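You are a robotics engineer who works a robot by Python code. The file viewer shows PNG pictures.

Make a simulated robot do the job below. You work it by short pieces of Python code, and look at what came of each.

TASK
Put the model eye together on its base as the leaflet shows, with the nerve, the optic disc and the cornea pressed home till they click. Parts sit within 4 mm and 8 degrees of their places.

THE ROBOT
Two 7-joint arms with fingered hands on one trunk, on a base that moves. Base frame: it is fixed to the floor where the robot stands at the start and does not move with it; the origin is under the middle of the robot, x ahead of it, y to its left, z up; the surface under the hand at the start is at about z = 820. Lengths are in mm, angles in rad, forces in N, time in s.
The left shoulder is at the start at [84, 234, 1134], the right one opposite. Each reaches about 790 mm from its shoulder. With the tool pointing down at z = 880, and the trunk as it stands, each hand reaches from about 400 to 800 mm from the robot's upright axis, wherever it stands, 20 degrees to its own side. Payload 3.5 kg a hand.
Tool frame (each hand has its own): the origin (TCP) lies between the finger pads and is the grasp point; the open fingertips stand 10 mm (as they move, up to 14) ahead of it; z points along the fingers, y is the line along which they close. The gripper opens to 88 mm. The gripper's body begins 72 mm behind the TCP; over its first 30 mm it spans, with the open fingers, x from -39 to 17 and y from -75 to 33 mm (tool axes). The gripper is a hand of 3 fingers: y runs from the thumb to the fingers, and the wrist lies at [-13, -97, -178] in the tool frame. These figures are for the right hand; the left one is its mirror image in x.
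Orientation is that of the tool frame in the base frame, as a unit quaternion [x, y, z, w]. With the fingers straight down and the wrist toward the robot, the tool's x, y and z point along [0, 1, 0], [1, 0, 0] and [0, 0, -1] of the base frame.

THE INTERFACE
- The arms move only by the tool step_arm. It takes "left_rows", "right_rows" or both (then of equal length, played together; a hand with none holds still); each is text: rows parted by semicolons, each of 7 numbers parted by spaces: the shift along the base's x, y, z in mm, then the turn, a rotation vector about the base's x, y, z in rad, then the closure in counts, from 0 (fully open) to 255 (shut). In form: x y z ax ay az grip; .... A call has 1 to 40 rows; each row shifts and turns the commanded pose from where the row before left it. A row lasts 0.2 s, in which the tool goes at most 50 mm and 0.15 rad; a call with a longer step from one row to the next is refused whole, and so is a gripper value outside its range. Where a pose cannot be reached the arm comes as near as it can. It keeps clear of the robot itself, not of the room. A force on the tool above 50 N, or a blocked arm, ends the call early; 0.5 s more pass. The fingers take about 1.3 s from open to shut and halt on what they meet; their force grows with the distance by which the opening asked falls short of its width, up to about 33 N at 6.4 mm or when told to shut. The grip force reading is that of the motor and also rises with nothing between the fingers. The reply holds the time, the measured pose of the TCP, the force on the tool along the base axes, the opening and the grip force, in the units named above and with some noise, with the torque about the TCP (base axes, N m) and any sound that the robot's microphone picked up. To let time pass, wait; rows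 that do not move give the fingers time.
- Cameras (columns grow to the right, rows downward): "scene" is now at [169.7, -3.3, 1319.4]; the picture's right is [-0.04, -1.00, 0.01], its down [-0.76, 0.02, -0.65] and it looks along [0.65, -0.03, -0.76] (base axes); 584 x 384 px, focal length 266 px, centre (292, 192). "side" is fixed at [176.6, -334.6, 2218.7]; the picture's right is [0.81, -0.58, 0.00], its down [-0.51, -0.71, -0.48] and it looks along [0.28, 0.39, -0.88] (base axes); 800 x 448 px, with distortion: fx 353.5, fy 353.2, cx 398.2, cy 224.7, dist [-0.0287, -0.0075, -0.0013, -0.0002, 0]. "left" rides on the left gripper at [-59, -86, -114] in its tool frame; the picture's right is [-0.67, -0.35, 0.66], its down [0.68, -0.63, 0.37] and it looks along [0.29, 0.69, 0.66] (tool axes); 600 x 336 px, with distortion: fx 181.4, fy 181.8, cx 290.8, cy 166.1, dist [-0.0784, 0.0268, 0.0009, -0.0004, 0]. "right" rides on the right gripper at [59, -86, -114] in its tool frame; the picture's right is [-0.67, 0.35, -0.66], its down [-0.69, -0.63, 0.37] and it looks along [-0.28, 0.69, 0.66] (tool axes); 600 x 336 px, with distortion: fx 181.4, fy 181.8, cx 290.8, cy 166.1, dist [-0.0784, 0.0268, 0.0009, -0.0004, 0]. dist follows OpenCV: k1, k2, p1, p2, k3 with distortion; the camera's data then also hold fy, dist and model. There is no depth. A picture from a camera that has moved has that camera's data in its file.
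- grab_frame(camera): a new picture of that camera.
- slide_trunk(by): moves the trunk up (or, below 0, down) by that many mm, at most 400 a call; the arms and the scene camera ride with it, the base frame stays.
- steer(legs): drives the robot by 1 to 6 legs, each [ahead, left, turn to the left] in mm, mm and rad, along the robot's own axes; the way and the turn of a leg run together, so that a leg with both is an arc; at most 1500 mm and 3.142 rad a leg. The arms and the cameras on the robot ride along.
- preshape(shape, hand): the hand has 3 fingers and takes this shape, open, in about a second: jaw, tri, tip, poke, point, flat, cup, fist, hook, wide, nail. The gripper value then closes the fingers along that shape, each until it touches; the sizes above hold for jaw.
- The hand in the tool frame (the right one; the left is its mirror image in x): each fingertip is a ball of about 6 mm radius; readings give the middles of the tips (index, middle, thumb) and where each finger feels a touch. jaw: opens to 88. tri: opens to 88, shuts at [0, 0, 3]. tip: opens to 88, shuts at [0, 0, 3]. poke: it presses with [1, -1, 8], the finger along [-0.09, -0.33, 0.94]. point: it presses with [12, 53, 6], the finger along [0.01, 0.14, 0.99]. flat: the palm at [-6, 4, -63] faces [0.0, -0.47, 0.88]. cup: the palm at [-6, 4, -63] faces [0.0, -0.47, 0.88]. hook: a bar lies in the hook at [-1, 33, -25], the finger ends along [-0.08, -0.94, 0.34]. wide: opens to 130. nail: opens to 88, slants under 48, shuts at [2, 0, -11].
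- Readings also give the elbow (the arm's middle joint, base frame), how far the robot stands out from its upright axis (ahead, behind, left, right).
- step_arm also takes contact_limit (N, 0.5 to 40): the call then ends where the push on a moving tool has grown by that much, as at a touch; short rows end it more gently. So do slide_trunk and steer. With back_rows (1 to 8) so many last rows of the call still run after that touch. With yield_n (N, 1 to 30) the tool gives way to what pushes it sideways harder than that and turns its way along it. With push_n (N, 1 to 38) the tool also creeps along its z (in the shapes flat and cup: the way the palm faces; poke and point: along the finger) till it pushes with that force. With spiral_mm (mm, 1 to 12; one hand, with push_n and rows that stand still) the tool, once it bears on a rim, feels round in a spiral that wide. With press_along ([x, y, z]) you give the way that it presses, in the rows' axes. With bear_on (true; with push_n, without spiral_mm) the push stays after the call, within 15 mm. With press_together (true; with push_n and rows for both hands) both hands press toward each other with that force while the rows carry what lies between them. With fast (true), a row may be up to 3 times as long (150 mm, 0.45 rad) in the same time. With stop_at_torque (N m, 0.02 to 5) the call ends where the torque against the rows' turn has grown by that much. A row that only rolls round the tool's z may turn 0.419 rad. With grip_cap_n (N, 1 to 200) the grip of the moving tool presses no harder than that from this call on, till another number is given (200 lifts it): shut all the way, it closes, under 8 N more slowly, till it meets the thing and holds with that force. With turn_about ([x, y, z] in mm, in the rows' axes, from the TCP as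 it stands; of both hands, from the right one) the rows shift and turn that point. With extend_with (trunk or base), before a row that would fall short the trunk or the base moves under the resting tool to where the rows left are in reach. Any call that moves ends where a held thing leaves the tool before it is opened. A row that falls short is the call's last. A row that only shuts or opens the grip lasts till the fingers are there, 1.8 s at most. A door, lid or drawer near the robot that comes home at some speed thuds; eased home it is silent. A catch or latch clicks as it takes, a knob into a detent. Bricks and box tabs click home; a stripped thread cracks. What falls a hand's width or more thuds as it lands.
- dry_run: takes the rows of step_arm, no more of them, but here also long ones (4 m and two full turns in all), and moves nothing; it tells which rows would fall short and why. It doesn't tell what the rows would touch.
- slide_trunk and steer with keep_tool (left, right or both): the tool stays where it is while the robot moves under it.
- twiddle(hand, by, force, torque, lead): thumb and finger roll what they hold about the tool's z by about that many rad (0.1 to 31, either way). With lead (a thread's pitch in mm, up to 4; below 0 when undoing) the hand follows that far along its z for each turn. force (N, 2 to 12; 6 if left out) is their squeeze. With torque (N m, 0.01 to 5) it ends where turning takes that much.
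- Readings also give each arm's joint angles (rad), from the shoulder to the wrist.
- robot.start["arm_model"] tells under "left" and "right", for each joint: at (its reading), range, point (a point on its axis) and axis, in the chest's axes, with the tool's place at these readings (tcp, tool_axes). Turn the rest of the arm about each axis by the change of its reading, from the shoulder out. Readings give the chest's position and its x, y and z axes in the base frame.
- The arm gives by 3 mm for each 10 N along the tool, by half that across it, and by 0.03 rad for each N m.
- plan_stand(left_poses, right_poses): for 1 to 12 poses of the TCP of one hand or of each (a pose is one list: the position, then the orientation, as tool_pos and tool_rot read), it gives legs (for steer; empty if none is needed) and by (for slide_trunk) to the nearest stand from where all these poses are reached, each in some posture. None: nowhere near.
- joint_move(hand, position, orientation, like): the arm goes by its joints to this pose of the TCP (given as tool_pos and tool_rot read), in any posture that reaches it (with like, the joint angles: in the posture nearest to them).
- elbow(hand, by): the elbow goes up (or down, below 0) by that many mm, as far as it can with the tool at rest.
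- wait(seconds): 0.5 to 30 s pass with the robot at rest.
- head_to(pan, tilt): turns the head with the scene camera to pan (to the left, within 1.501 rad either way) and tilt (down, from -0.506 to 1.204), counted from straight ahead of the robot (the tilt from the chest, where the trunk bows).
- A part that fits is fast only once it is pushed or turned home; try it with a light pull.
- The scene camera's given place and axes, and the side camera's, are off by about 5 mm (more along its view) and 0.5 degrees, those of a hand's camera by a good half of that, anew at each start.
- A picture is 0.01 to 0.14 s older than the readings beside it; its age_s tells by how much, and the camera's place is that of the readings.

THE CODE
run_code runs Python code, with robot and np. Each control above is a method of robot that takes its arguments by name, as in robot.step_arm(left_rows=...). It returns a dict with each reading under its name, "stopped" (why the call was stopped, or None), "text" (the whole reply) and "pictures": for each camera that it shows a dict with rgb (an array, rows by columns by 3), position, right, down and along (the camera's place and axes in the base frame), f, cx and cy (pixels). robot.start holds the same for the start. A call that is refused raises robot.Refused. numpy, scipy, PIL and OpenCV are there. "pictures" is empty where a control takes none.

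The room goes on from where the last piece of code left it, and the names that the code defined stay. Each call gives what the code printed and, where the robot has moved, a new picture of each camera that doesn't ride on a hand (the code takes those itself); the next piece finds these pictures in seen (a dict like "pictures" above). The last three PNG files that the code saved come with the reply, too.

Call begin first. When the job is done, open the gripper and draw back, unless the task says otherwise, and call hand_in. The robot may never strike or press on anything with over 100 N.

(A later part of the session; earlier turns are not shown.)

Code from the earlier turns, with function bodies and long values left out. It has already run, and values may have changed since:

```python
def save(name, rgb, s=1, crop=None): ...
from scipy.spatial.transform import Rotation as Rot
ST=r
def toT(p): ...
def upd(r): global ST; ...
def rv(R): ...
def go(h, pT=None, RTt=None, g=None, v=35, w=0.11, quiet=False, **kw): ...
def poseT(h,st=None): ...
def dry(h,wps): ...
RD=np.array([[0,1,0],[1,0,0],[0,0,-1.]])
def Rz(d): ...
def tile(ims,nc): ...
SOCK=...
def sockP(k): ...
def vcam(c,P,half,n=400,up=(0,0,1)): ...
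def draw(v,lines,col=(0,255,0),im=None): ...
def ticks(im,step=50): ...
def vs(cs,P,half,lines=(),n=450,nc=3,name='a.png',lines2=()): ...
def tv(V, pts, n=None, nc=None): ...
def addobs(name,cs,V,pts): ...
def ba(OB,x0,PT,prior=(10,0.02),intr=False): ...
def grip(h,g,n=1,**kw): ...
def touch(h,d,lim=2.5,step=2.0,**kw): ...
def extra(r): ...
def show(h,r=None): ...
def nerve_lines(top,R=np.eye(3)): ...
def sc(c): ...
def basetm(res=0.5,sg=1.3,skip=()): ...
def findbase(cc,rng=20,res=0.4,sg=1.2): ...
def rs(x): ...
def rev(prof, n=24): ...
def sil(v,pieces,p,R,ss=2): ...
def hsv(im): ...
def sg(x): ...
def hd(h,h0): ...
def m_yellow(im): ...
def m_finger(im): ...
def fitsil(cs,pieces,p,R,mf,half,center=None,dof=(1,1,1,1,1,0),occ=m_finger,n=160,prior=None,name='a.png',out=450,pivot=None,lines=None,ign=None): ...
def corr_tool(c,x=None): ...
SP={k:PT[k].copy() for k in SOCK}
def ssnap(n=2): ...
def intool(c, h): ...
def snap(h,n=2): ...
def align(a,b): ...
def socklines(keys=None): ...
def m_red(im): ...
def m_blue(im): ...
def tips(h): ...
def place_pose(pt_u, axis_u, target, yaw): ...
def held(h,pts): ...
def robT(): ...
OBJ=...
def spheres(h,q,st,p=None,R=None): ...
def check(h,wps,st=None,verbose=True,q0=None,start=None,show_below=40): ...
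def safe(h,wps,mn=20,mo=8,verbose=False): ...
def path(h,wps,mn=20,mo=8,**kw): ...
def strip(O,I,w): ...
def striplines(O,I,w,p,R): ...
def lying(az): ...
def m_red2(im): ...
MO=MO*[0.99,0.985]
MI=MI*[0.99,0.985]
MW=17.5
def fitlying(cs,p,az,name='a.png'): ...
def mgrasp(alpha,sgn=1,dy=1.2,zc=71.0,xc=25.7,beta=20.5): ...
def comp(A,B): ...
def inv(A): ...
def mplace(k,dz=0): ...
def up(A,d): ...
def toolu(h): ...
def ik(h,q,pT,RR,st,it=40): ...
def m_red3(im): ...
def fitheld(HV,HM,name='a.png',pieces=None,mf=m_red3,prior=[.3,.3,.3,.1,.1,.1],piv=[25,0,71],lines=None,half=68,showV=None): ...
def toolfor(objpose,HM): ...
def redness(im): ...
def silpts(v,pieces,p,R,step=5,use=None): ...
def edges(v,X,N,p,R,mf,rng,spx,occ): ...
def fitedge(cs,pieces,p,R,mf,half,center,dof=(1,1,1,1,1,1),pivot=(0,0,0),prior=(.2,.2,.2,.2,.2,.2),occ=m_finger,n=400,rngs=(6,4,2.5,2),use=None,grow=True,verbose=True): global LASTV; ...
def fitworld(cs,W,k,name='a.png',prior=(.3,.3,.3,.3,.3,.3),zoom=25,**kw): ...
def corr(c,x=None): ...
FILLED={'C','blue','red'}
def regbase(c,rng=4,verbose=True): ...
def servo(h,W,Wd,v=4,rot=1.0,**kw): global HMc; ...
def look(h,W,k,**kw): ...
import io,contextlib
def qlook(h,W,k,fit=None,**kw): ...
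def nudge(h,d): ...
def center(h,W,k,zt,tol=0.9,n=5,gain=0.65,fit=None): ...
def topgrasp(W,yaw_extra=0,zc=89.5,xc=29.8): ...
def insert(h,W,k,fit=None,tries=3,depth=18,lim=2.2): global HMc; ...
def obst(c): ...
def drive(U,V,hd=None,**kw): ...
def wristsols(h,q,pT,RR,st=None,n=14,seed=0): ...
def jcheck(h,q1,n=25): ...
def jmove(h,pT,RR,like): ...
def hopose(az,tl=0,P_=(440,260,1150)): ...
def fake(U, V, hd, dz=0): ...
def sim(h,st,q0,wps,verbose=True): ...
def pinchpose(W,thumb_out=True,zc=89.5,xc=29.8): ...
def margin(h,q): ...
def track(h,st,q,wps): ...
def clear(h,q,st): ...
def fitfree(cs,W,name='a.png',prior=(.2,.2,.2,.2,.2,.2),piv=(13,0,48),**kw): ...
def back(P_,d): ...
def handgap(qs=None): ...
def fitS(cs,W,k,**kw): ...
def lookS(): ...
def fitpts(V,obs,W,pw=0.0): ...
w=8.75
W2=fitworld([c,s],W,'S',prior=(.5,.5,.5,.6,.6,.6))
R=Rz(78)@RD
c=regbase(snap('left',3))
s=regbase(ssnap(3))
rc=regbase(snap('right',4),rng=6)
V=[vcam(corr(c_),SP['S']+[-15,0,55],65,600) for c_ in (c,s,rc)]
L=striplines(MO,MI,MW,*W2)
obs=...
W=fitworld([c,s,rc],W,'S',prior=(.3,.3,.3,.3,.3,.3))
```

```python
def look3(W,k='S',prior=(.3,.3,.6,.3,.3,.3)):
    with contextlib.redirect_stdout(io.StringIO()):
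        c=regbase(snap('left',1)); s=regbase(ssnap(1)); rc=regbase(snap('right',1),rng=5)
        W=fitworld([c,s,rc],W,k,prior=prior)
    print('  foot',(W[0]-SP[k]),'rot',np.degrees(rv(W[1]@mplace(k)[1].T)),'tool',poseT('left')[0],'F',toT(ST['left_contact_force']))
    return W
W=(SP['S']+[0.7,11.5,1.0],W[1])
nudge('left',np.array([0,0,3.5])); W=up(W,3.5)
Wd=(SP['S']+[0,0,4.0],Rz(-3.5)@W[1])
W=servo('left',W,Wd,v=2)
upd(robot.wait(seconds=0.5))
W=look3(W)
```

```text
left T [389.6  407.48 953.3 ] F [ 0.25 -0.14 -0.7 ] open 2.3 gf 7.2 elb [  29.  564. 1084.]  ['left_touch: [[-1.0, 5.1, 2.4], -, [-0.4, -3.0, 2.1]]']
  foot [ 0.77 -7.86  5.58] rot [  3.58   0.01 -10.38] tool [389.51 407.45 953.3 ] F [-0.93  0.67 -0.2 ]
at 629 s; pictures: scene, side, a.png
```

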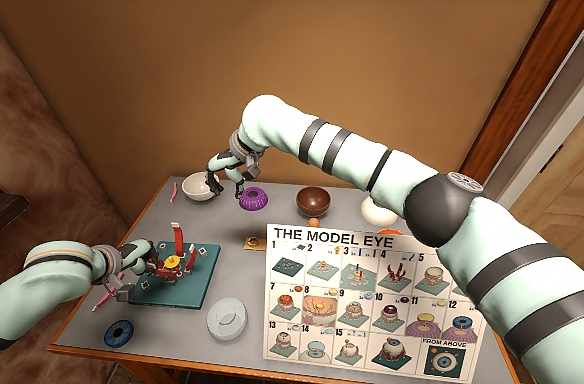

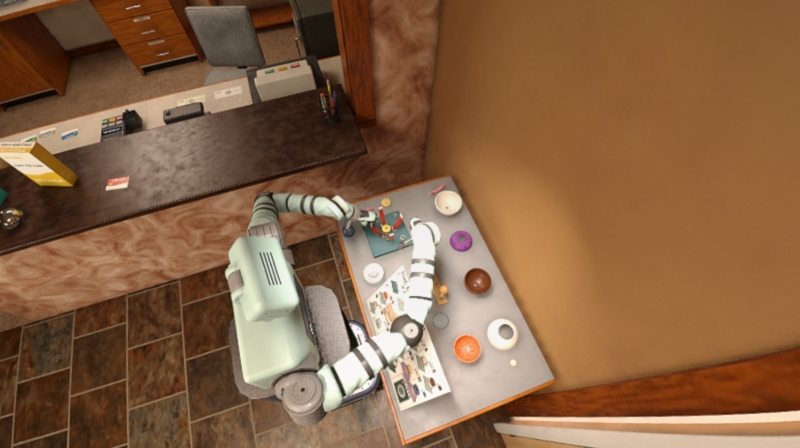

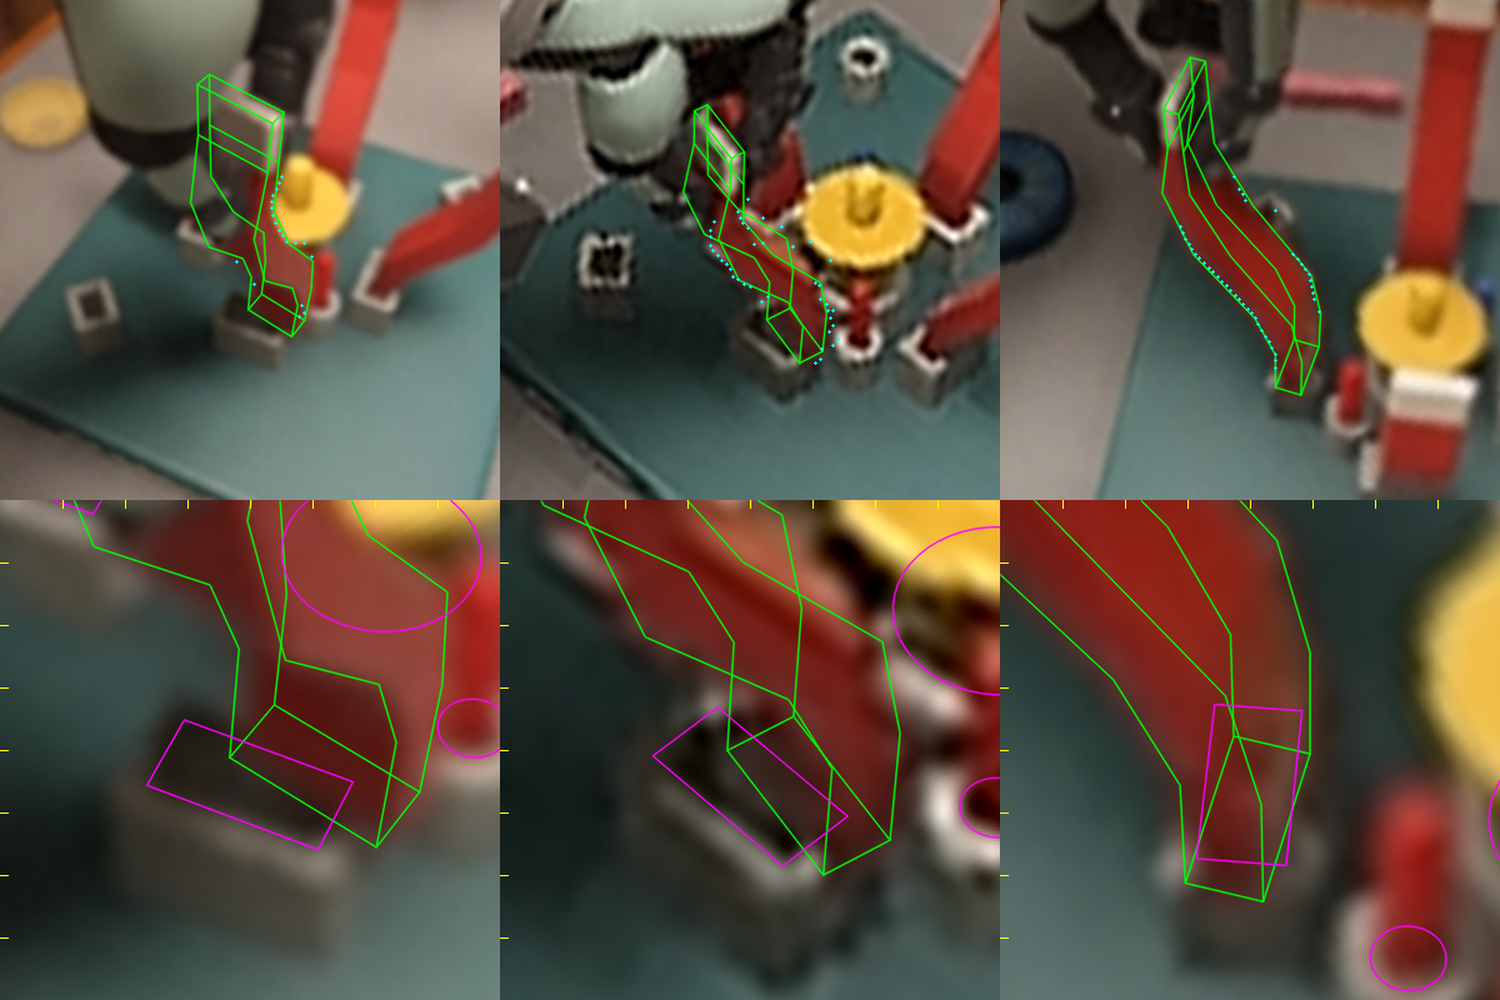

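```python
ims=[]
print([k for k in ST.keys() if 'left' in k])
for i in range(6):
    upd(robot.wait(seconds=0.5))
    print(ST['time'] if 'time' in ST else '',[ (k,np.round(ST[k],1).tolist()) for k in ST if k.startswith('left') and ('tip' in k or 'open' in k or 'grip' in k)])
    c=snap('left',1); ims.append(vcam(corr(c),SP['S']+[-15,0,55],65,400)['rgb'])
save('a.png',tile(ims,3))
```

```text
['left_tool_pos', 'left_tool_rot', 'left_contact_force', 'left_mean force', 'left_torque', 'left_opening', 'left_finger_force', 'left_shape', 'left_fingertips', 'left_touch', 'left_joint angles', 'left_elbow', 'trunk travel left (down, up)']
629.9 [('left_opening', 2.5), ('left_fingertips', [[-1.9, 5.1, 2.0], [7.0, -2.0, -48.9], [0.5, -4.5, 2.2]])]
630.4 [('left_opening', 2.6), ('left_fingertips', [[-1.9, 5.1, 2.0], [7.0, -2.0, -48.9], [0.5, -4.5, 2.2]])]
630.9 [('left_opening', 2.6), ('left_fingertips', [[-1.9, 5.1, 2.0], [7.0, -2.0, -48.9], [0.5, -4.5, 2.2]])]
631.4 [('left_opening', 2.5), ('left_fingertips', [[-1.7, 6.6, 2.8], [7.0, -2.0, -48.9], [-1.0, -4.1, 1.9]])]
631.9 [('left_opening', 2.5), ('left_fingertips', [[-1.7, 6.6, 2.8], [7.0, -2.0, -48.9], [-1.0, -4.1, 1.9]])]
632.4 [('left_opening', 2.5), ('left_fingertips', [[-1.7, 6.6, 2.8], [7.0, -2.0, -48.9], [-1.0, -4.1, 1.9]])]
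at 632 s; pictures: scene, side, a.png
```

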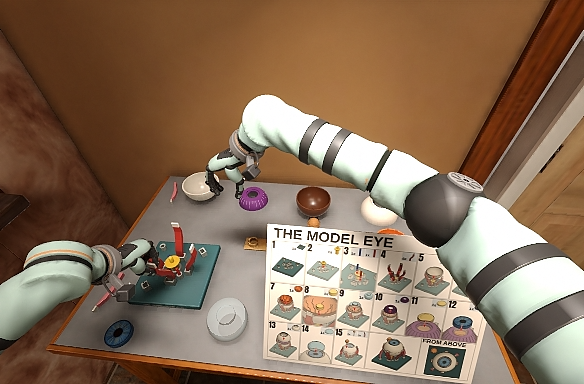

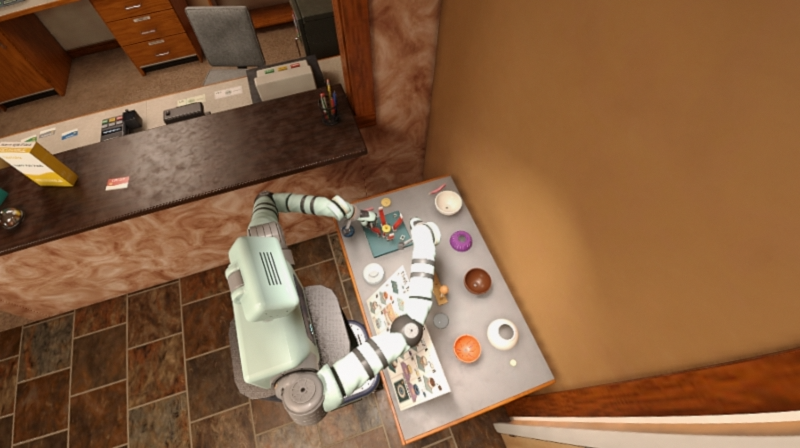

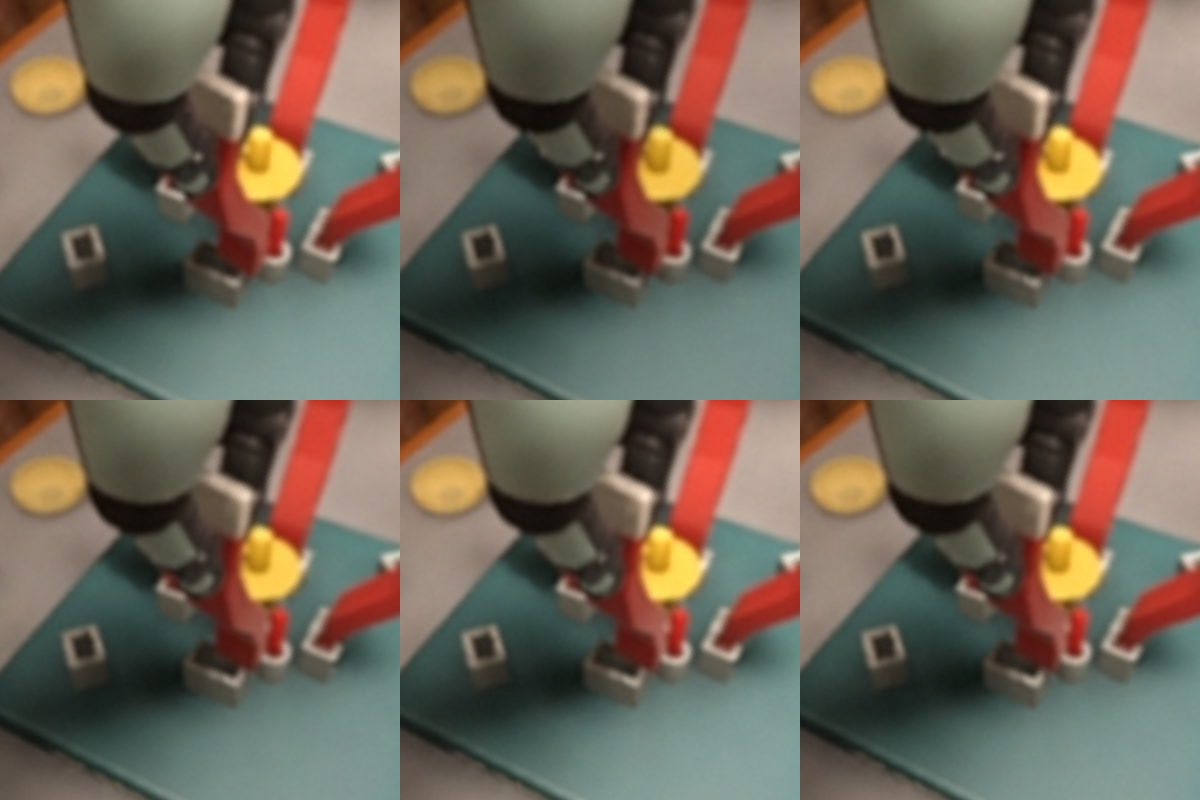

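```python
W=look3(W,prior=(.2,.2,.4,.2,.2,.2)); W=look3(W,prior=(.2,.2,.4,.2,.2,.2))
e=np.degrees(rv(W[1]@mplace('S')[1].T))
Wd=(SP['S']+[0,0,4.0],Rot.from_rotvec(np.radians(-e*[0.6,0.8,0.85])).as_matrix()@W[1])
W=servo('left',W,Wd,v=2)
upd(robot.wait(seconds=0.5))
W=look3(W)
```

```text
foot [ 2.5  -7.25  7.91] rot [  4.91  -1.48 -11.8 ] tool [389.6  407.48 953.3 ] F [ 0.61 -0.65 -0.4 ]
  foot [ 2.73 -7.42  8.16] rot [  5.04  -1.69 -12.29] tool [389.6  407.48 953.3 ] F [ 0.61 -0.65 -0.4 ]
left T [388.94 413.64 949.3 ] F [ 0.25 -0.14  0.7 ] open 2.5 gf 7.0 elb [  32.  553. 1073.]  ['left_touch: [[-1.9, 5.4, 3.0], -, [-1.4, -1.9, 2.1]]']
  foot [-1.37 -1.    0.76] rot [-0.65  1.54  4.89] tool [388.94 413.64 949.3 ] F [ 0.48  0.14 -0.1 ]
at 635 s; pictures: scene, side, a.png
```

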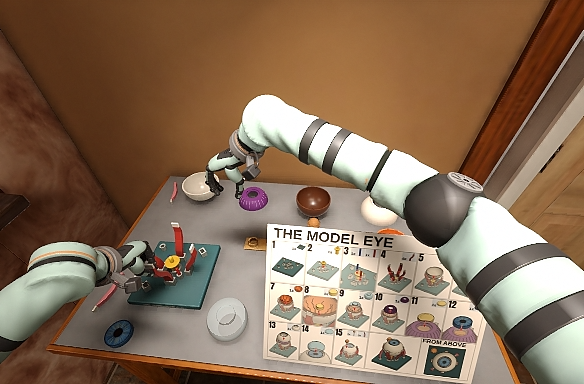

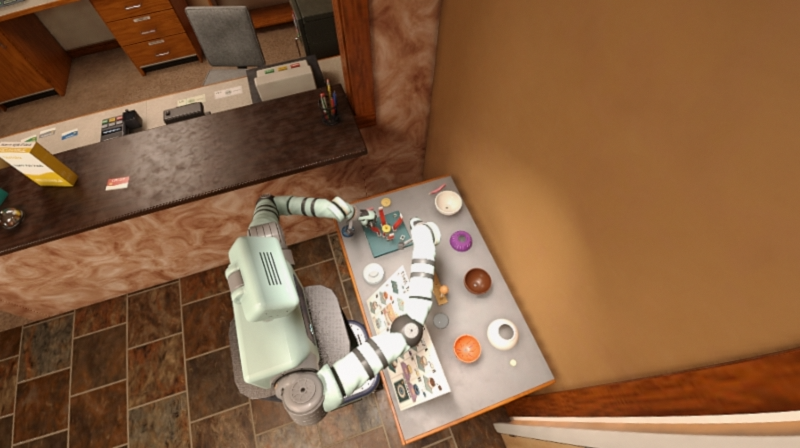

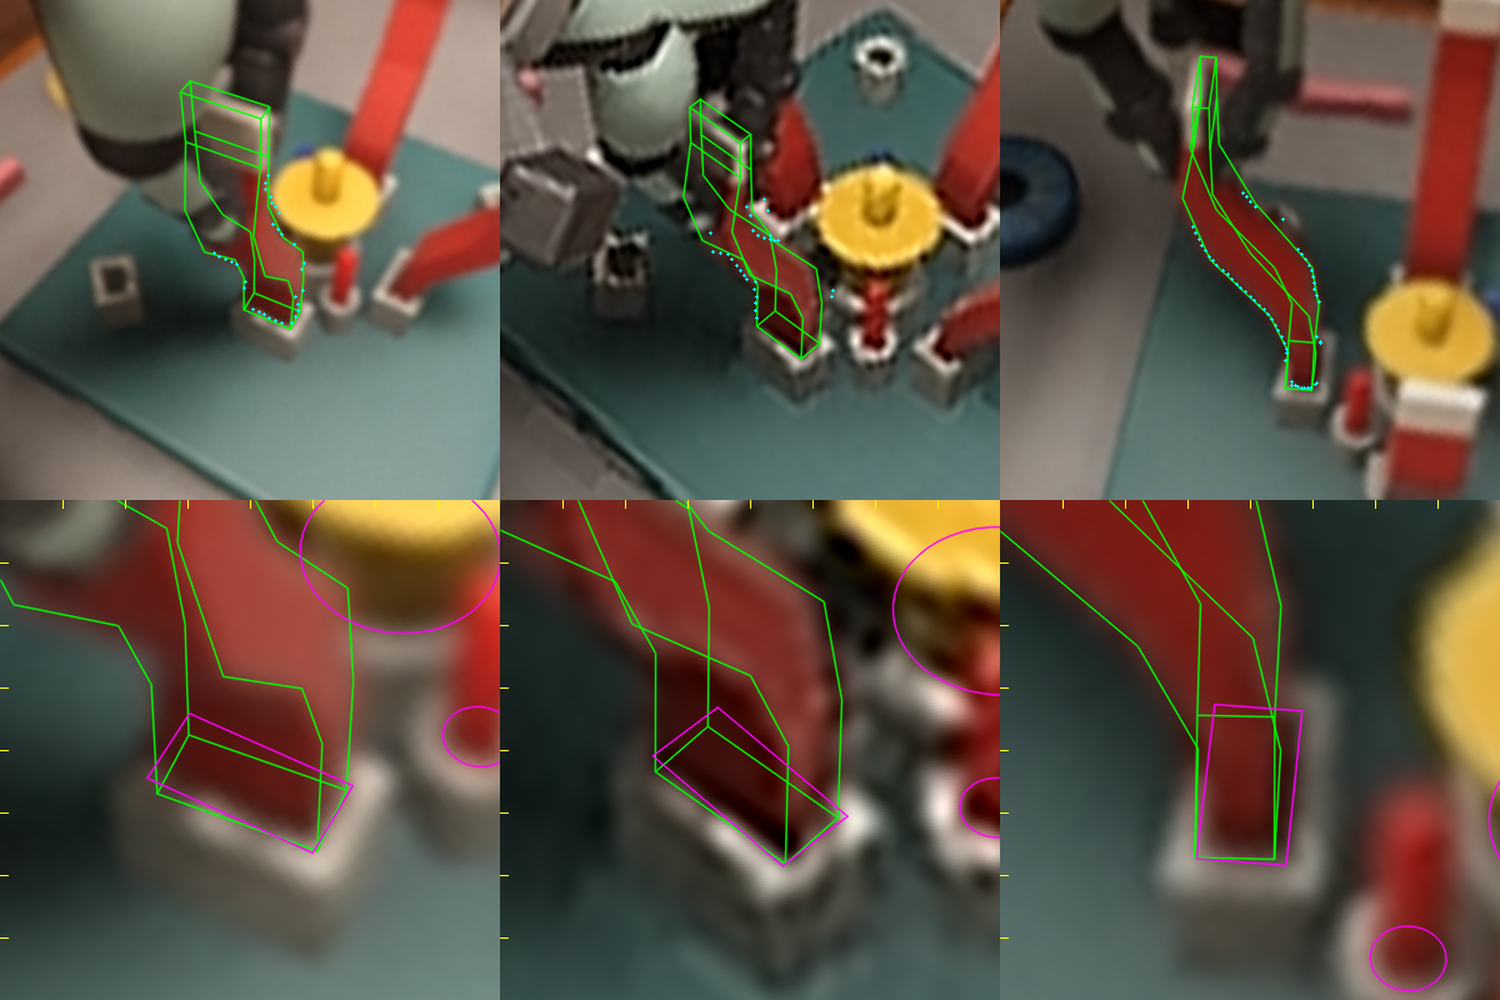

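```python
HMc=comp(inv(toolu('left')),W)
r=touch('left',[0.8,0.5,-9],lim=2.0,step=1.5); print(r['stopped'])
W=comp(toolu('left'),HMc); print(W[0]-SP['S'],poseT('left')[0])
c=snap('left',2); s=ssnap(2); rc=snap('right',2)
V=vs([c,s,rc],SP['S']+[-10,0,35],55,lines2=socklines(['S']),n=500)
```

```text
left T [388.21 413.64 945.5 ] F [-0.27 -0.5   0.7 ] open 2.6 gf 7.8 elb [  33.  555. 1072.] STOP stopped in row 6 (left hand): the force on the tool changed by as much as was asked; the commanded pose now lies on the row's line, as far along as th ['left_touch: [[-2.0, 5.1, 4.0], -, [-1.3, -3.3, 1.8]]']
stopped in row 6 (left hand): the force on the tool changed by as much as was asked; the commanded pose now lies on the row's line, as far along as the tool got
[-2.15 -0.76 -3.05] [388.21 413.64 945.5 ]
at 637 s; pictures: scene, side, a.png
```

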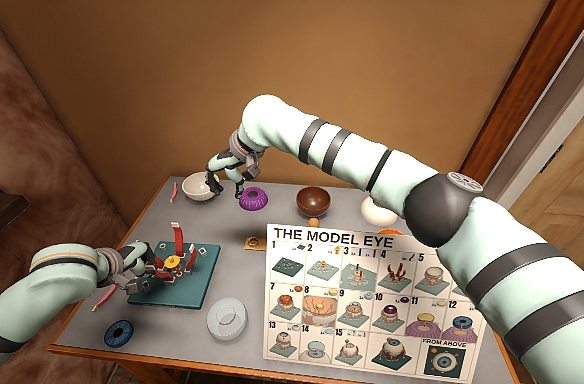

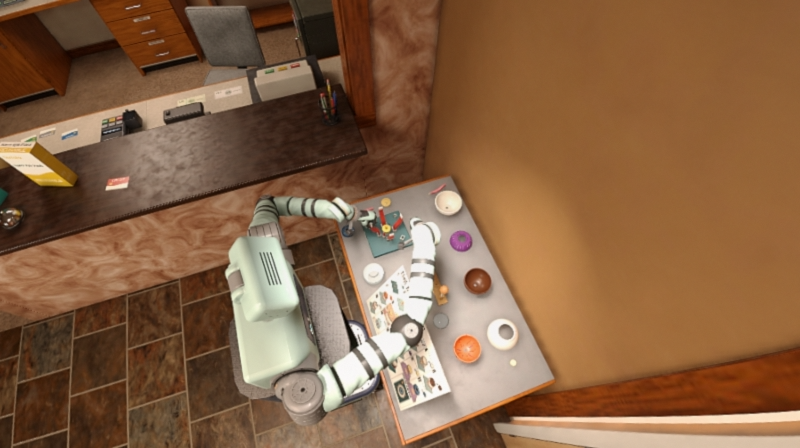

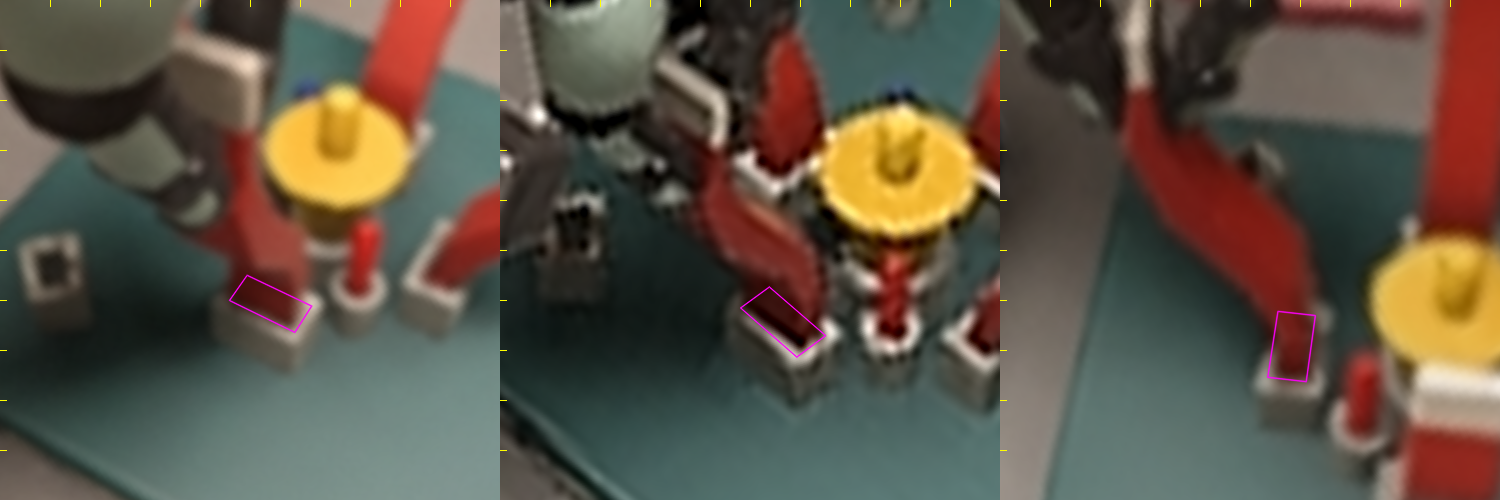

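```python
r=touch('left',[1.2,1.0,-7],lim=3.0,step=1.5); print(r['stopped'])
W=comp(toolu('left'),HMc); print(W[0]-SP['S'],poseT('left')[0])
c=snap('left',2); s=ssnap(2); rc=snap('right',2)
V=vs([c,s,rc],SP['S']+[-10,0,35],55,lines2=socklines(['S']),n=500)
```

```text
left T [389.41 414.51 945.5 ] F [0.14 0.25 1.4 ] open 2.6 gf 7.3 elb [  27.  556. 1072.] STOP stopped in row 3 (left hand): the force on the tool changed by as much as was asked; the commanded pose now lies on the row's line, as far along as th ['left_touch: [[-1.1, 4.9, 3.4], -, [-1.3, -2.5, 2.1]]']
stopped in row 3 (left hand): the force on the tool changed by as much as was asked; the commanded pose now lies on the row's line, as far along as the tool got
[-0.95  0.12 -3.05] [389.41 414.51 945.5 ]
at 638 s; pictures: scene, side, a.png
```

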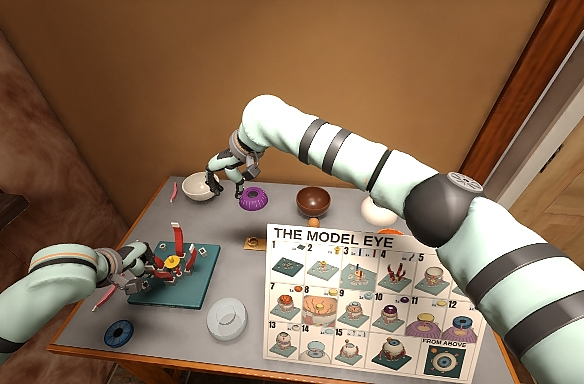

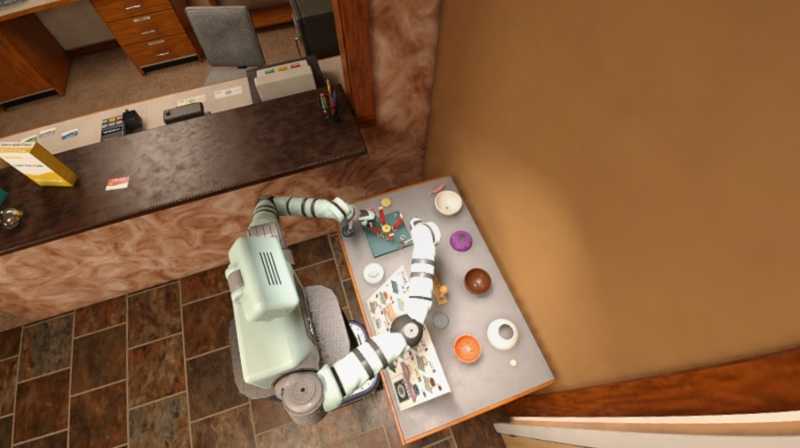

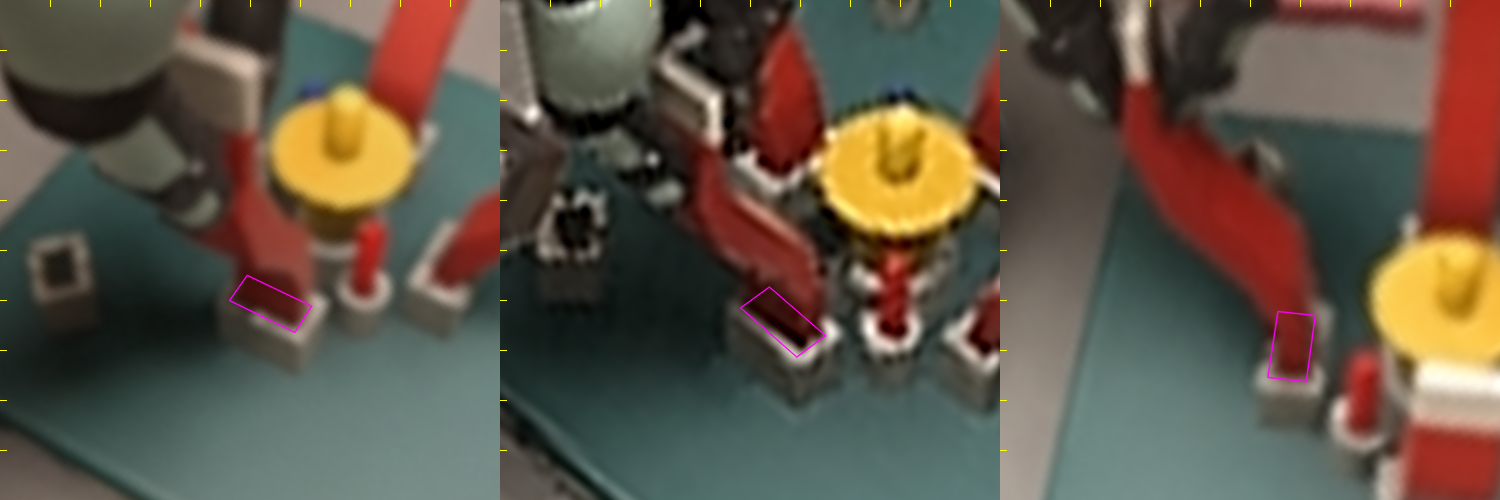

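```python
c=regbase(snap('left',4)); s=regbase(ssnap(4)); rc=regbase(snap('right',5),rng=5)
V=[vcam(corr(c_),SP['S']+[0,0,5],20,500) for c_ in (c,s,rc)]
W=fitworld([c,s,rc],(SP['S']+[0,0,0],W[1]),'S',prior=(.3,.3,2,.3,.3,.3)); print(W[0]-SP['S'], np.degrees(rv(W[1]@mplace('S')[1].T)))
save('b.png',tile([ticks(v['rgb'].copy()) for v in V]+[ticks(draw(v,socklines(),(255,0,255),im=np.clip((v['rgb']/255.)**0.6*255,0,255).astype(np.uint8))) for v in V],3))
print(SOCK['S'])
```

```text
left base seen at [0.8 0. ] [('oSW', (0.8, 0.0))]
scene base seen at [1.2 0.6] [('gl', (1.4, 1.6)), ('oNE', (1.2, 0.6)), ('oSW', (1.0, 0.2))]
right base seen at [0.7 0. ] [('gl', (0.6, 0.2)), ('oNE', (0.8, -0.2))]
edge fit: n [35, 30, 69] median px 0.19 grow [-0.08 -1.28  0.04]
foot vs socket top (out,side,up) [ 0.5  -0.18 -1.72] turn [0.64 0.55 4.7 ] | vs predicted [ 0.5  -0.18 -1.72]
[-0.5   0.17 -1.72] [-0.62 -0.57  4.7 ]
(-35.5, 0, 'r', (15, 25, 9, 19), 0)
at 638 s; pictures: a.png, b.png
```

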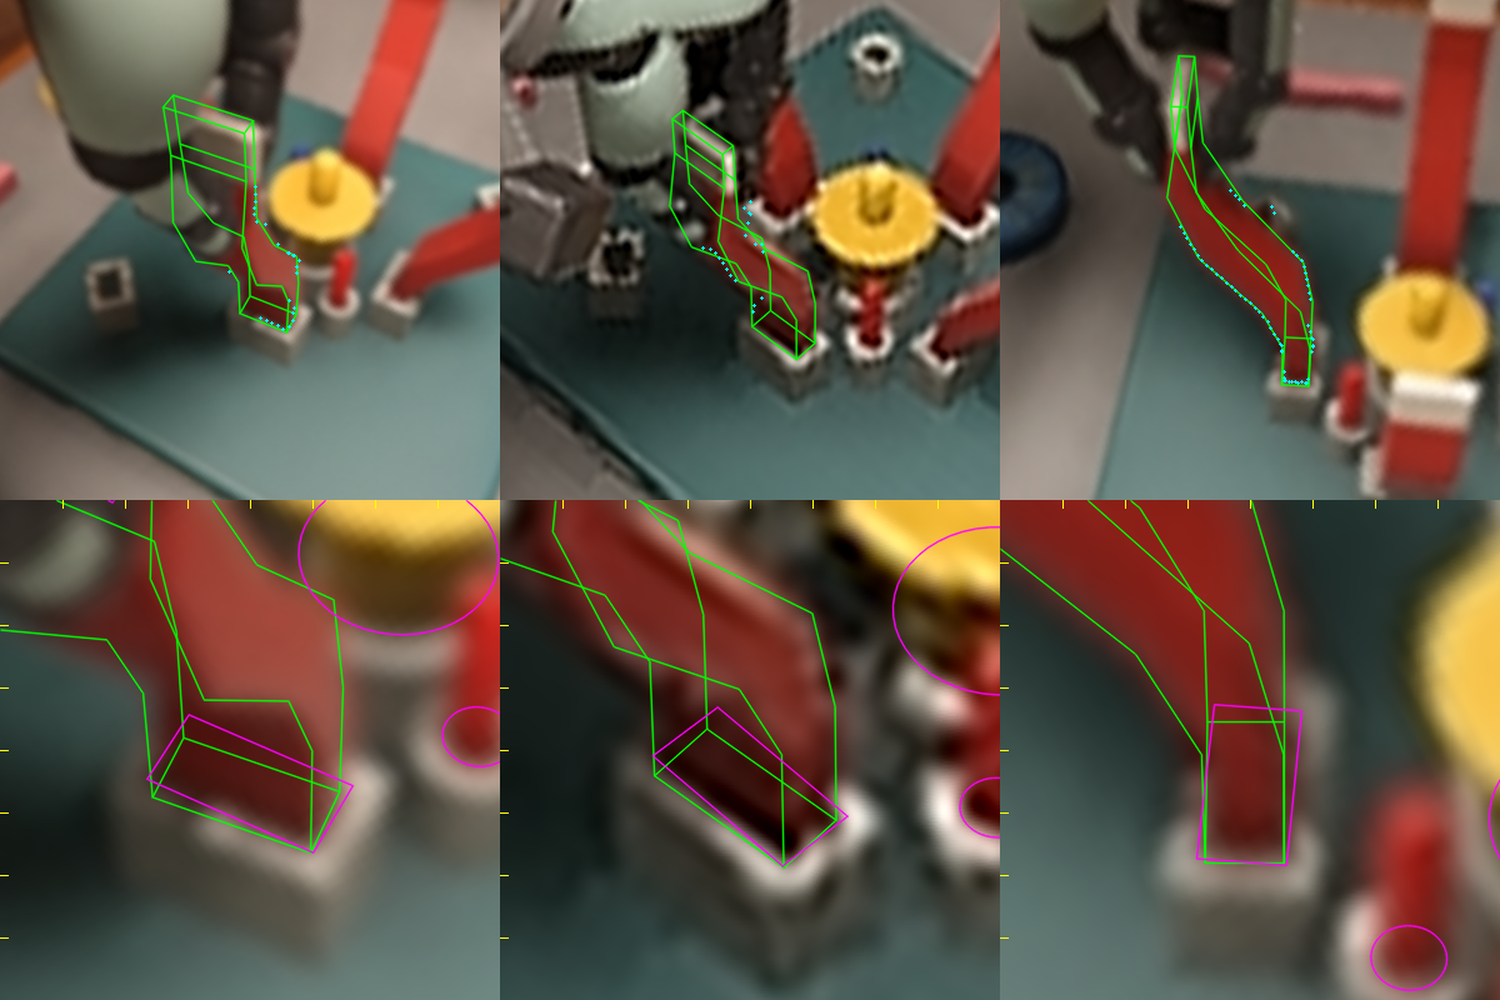

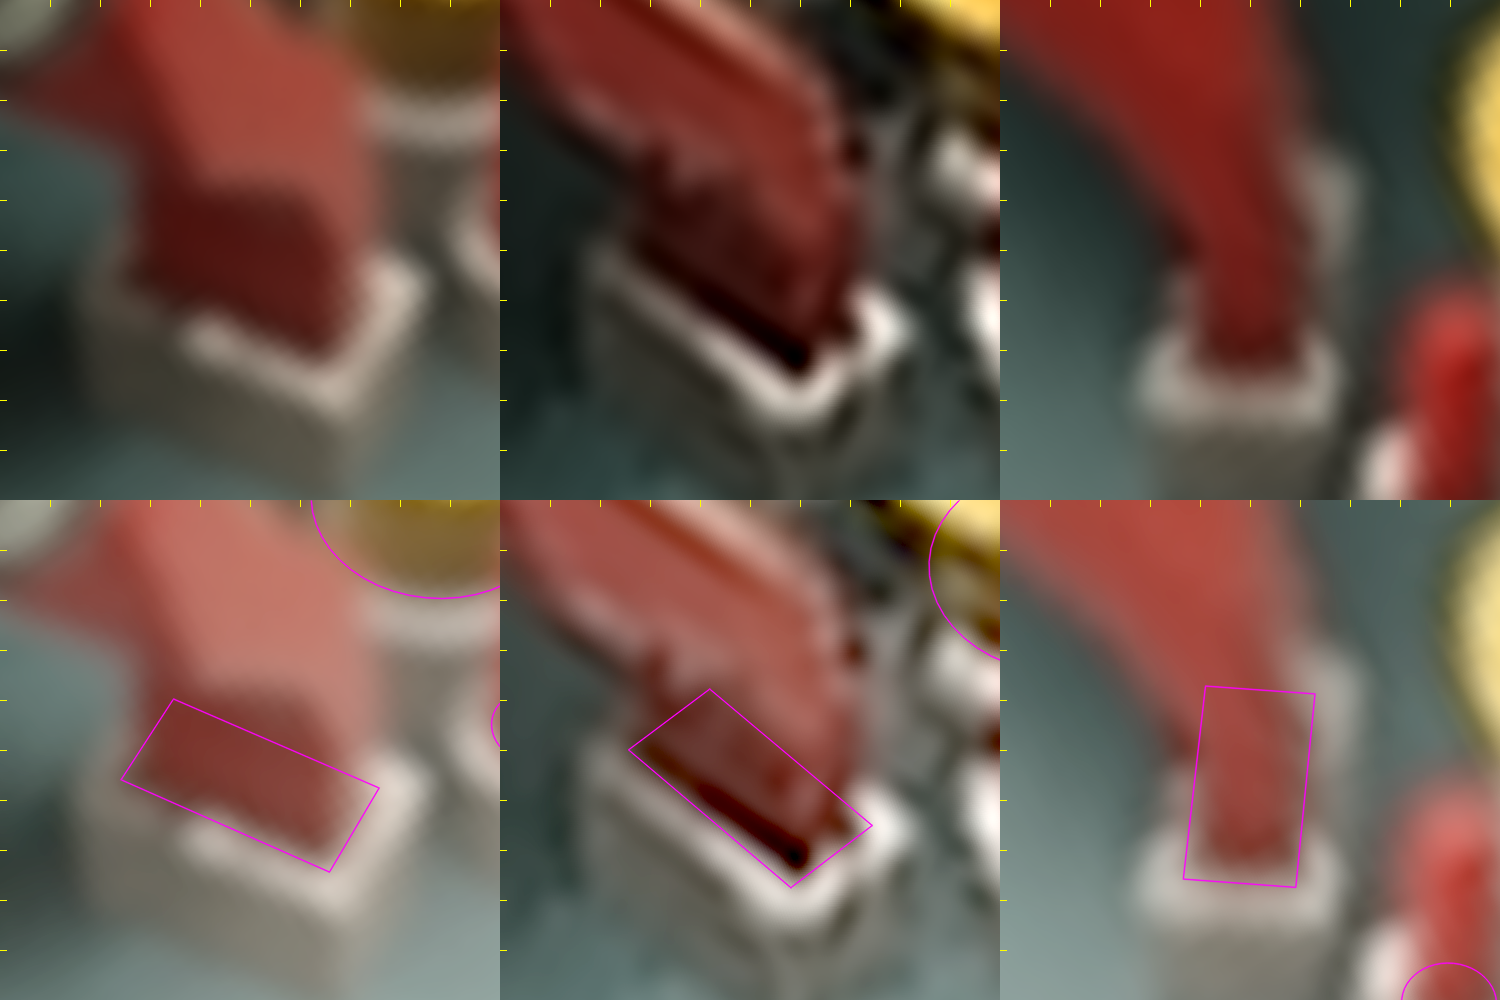

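```python
W=(W[0]*[1,1,0]+[0,0,SP['S'][2]],W[1])
Wd=(W[0]+[0.5,0,0.3],Rz(-4.0)@W[1])
W=servo('left',W,Wd,v=1)
r=touch('left',[0,0,-7],lim=3.0,step=1.5); print(r['stopped'])
W=comp(toolu('left'),HMc); print(W[0]-SP['S'],poseT('left')[0])
W=look3(W)
```

```text
left T [389.61 414.88 943.6 ] F [-0.08 -0.44  0.1 ] open 2.6 gf 7.8 elb [  30.  563. 1076.]  ['left_touch: [[-2.8, 5.5, 2.5], -, [-1.7, -3.2, 2.5]]']
left T [390.74 415.32 936.7 ] F [0.14 0.25 0.2 ] open 2.6 gf 7.5 elb [  26.  557. 1073.]  ['left_touch: [[-1.4, 4.9, 3.7], -, [-0.6, -3.2, 2.5]]']
None
[ 0.46 -1.18 -8.96] [390.74 415.32 936.7 ]
  foot [-0.16 -1.72 -8.46] rot [0.64 1.28 1.51] tool [390.74 415.32 936.7 ] F [0.14 0.25 0.2 ]
at 640 s; pictures: scene, side, a.png
```

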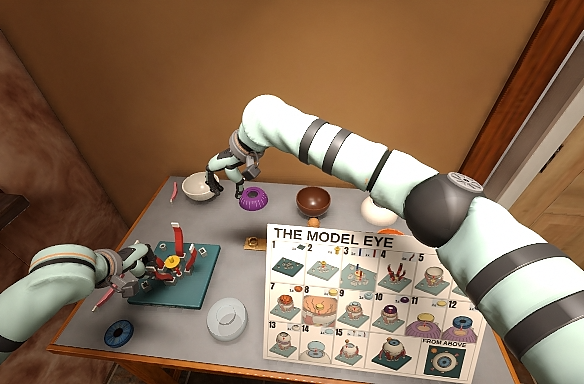

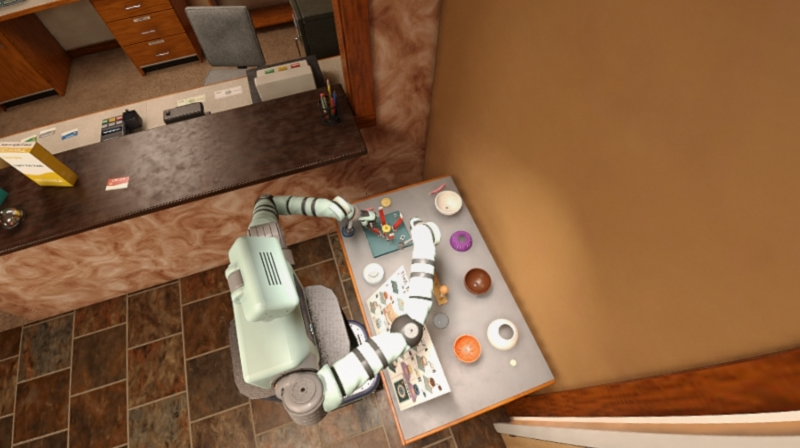

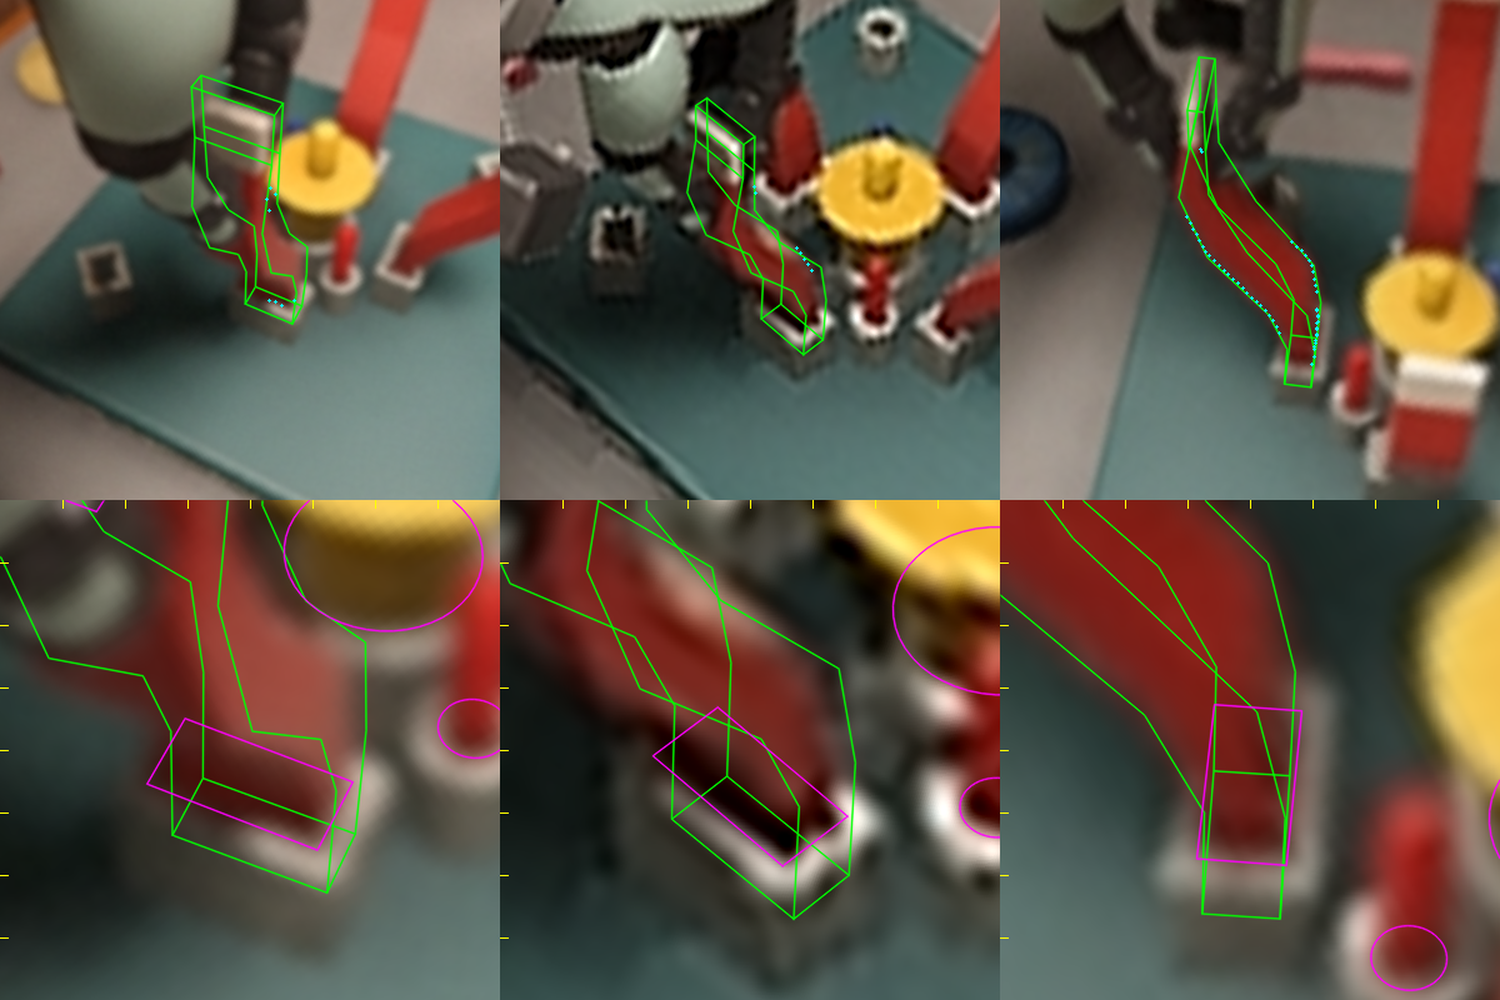

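```python
r=touch('left',[0,0.8,-15],lim=3.5,step=2); print(r['stopped'],poseT('left')[0])
z=poseT('left')[0][2]
if z<928.5:
    grip('left',175,n=2)
    r=go('left',poseT('left')[0]+[0,0,60],None,v=12)
    FILLED.add('S'); OBJ['mS']=[390,416,11,957]
    upd(robot.wait(seconds=0.5))
    c=regbase(snap('left',3)); s=regbase(ssnap(3)); rc=regbase(snap('right',4),rng=5)
    L=sum([striplines(MO,MI,MW,*mplace(k)) for k in 'NESW'],[])
    V=[vcam(corr(c_),SP['C']+[0,0,45],100,600) for c_ in (c,s,rc)]
    save('b.png',tile([ticks(v['rgb'].copy()) for v in V]+[ticks(draw(v,L,im=v['rgb'].copy())) for v in V],3))
```

```text
left T [389.81 415.98 928.9 ] F [-0.41 -0.02  0.8 ] open 2.6 gf 7.3 elb [  26.  553. 1070.] STOP stopped in row 7 (left hand): the force on the tool changed by as much as was asked; the commanded pose now lies on the row's line, as far along as th ['left_touch: [[-1.7, 4.6, 2.7], -, [-2.0, -3.5, 2.4]]']
stopped in row 7 (left hand): the force on the tool changed by as much as was asked; the commanded pose now lies on the row's line, as far along as the tool got [389.81 415.98 928.9 ]
at 642 s; pictures: scene, side
```

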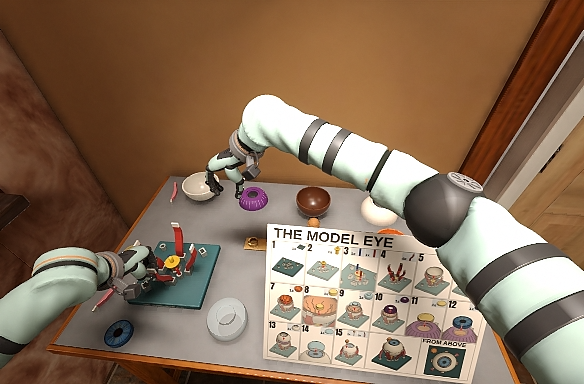

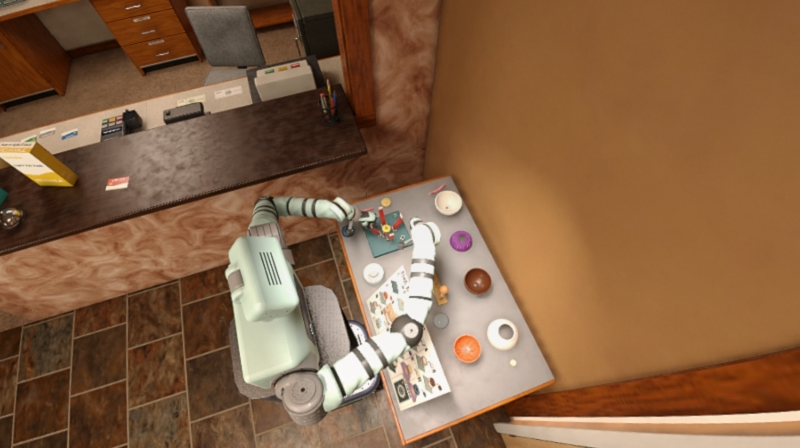

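```python
r=touch('left',[0,0,-6],lim=3.5,step=1.5); print(r['stopped'],poseT('left')[0])
grip('left',175,n=2)
r=go('left',poseT('left')[0]+[0,0,65],None,v=12)
FILLED.add('S'); OBJ['mS']=[390,416,11,957]
upd(robot.wait(seconds=0.5))
c=regbase(snap('left',3)); s=regbase(ssnap(3)); rc=regbase(snap('right',4),rng=5)
L=sum([striplines(MO,MI,MW,*mplace(k)) for k in 'NESW'],[])
V=[vcam(corr(c_),SP['C']+[0,0,45],100,600) for c_ in (c,s,rc)]
save('b.png',tile([ticks(v['rgb'].copy()) for v in V]+[ticks(draw(v,L,im=v['rgb'].copy())) for v in V],3))
```

```text
left T [389.4  415.97 928.5 ] F [-0.65 -0.61  1.2 ] open 2.2 gf 7.3 elb [  22.  556. 1072.] STOP stopped in row 3 (left hand): the force on the tool changed by as much as was asked; the commanded pose now lies on the row's line, as far along as th ['left_touch: [[-1.5, 3.7, 3.1], -, [-1.8, -3.4, 2.1]]']
stopped in row 3 (left hand): the force on the tool changed by as much as was asked; the commanded pose now lies on the row's line, as far along as the tool got [389.4  415.97 928.5 ]
left T [390.8  417.21 993.5 ] F [ 0.12 -0.07  0.6 ] open 27.5 gf 0.0 elb [  41.  580. 1112.]  
left base seen at [-0.6  0. ] [('oSW', (-0.6, 0.0))]
scene base seen at [1.2 0.8] [('gl', (1.4, 1.4)), ('oNE', (1.2, 0.6)), ('oSW', (0.8, 0.8))]
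right base seen at [0.8 0. ] [('gl', (0.8, 0.2)), ('oNE', (0.8, -0.2))]
at 647 s; pictures: scene, side, b.png
```

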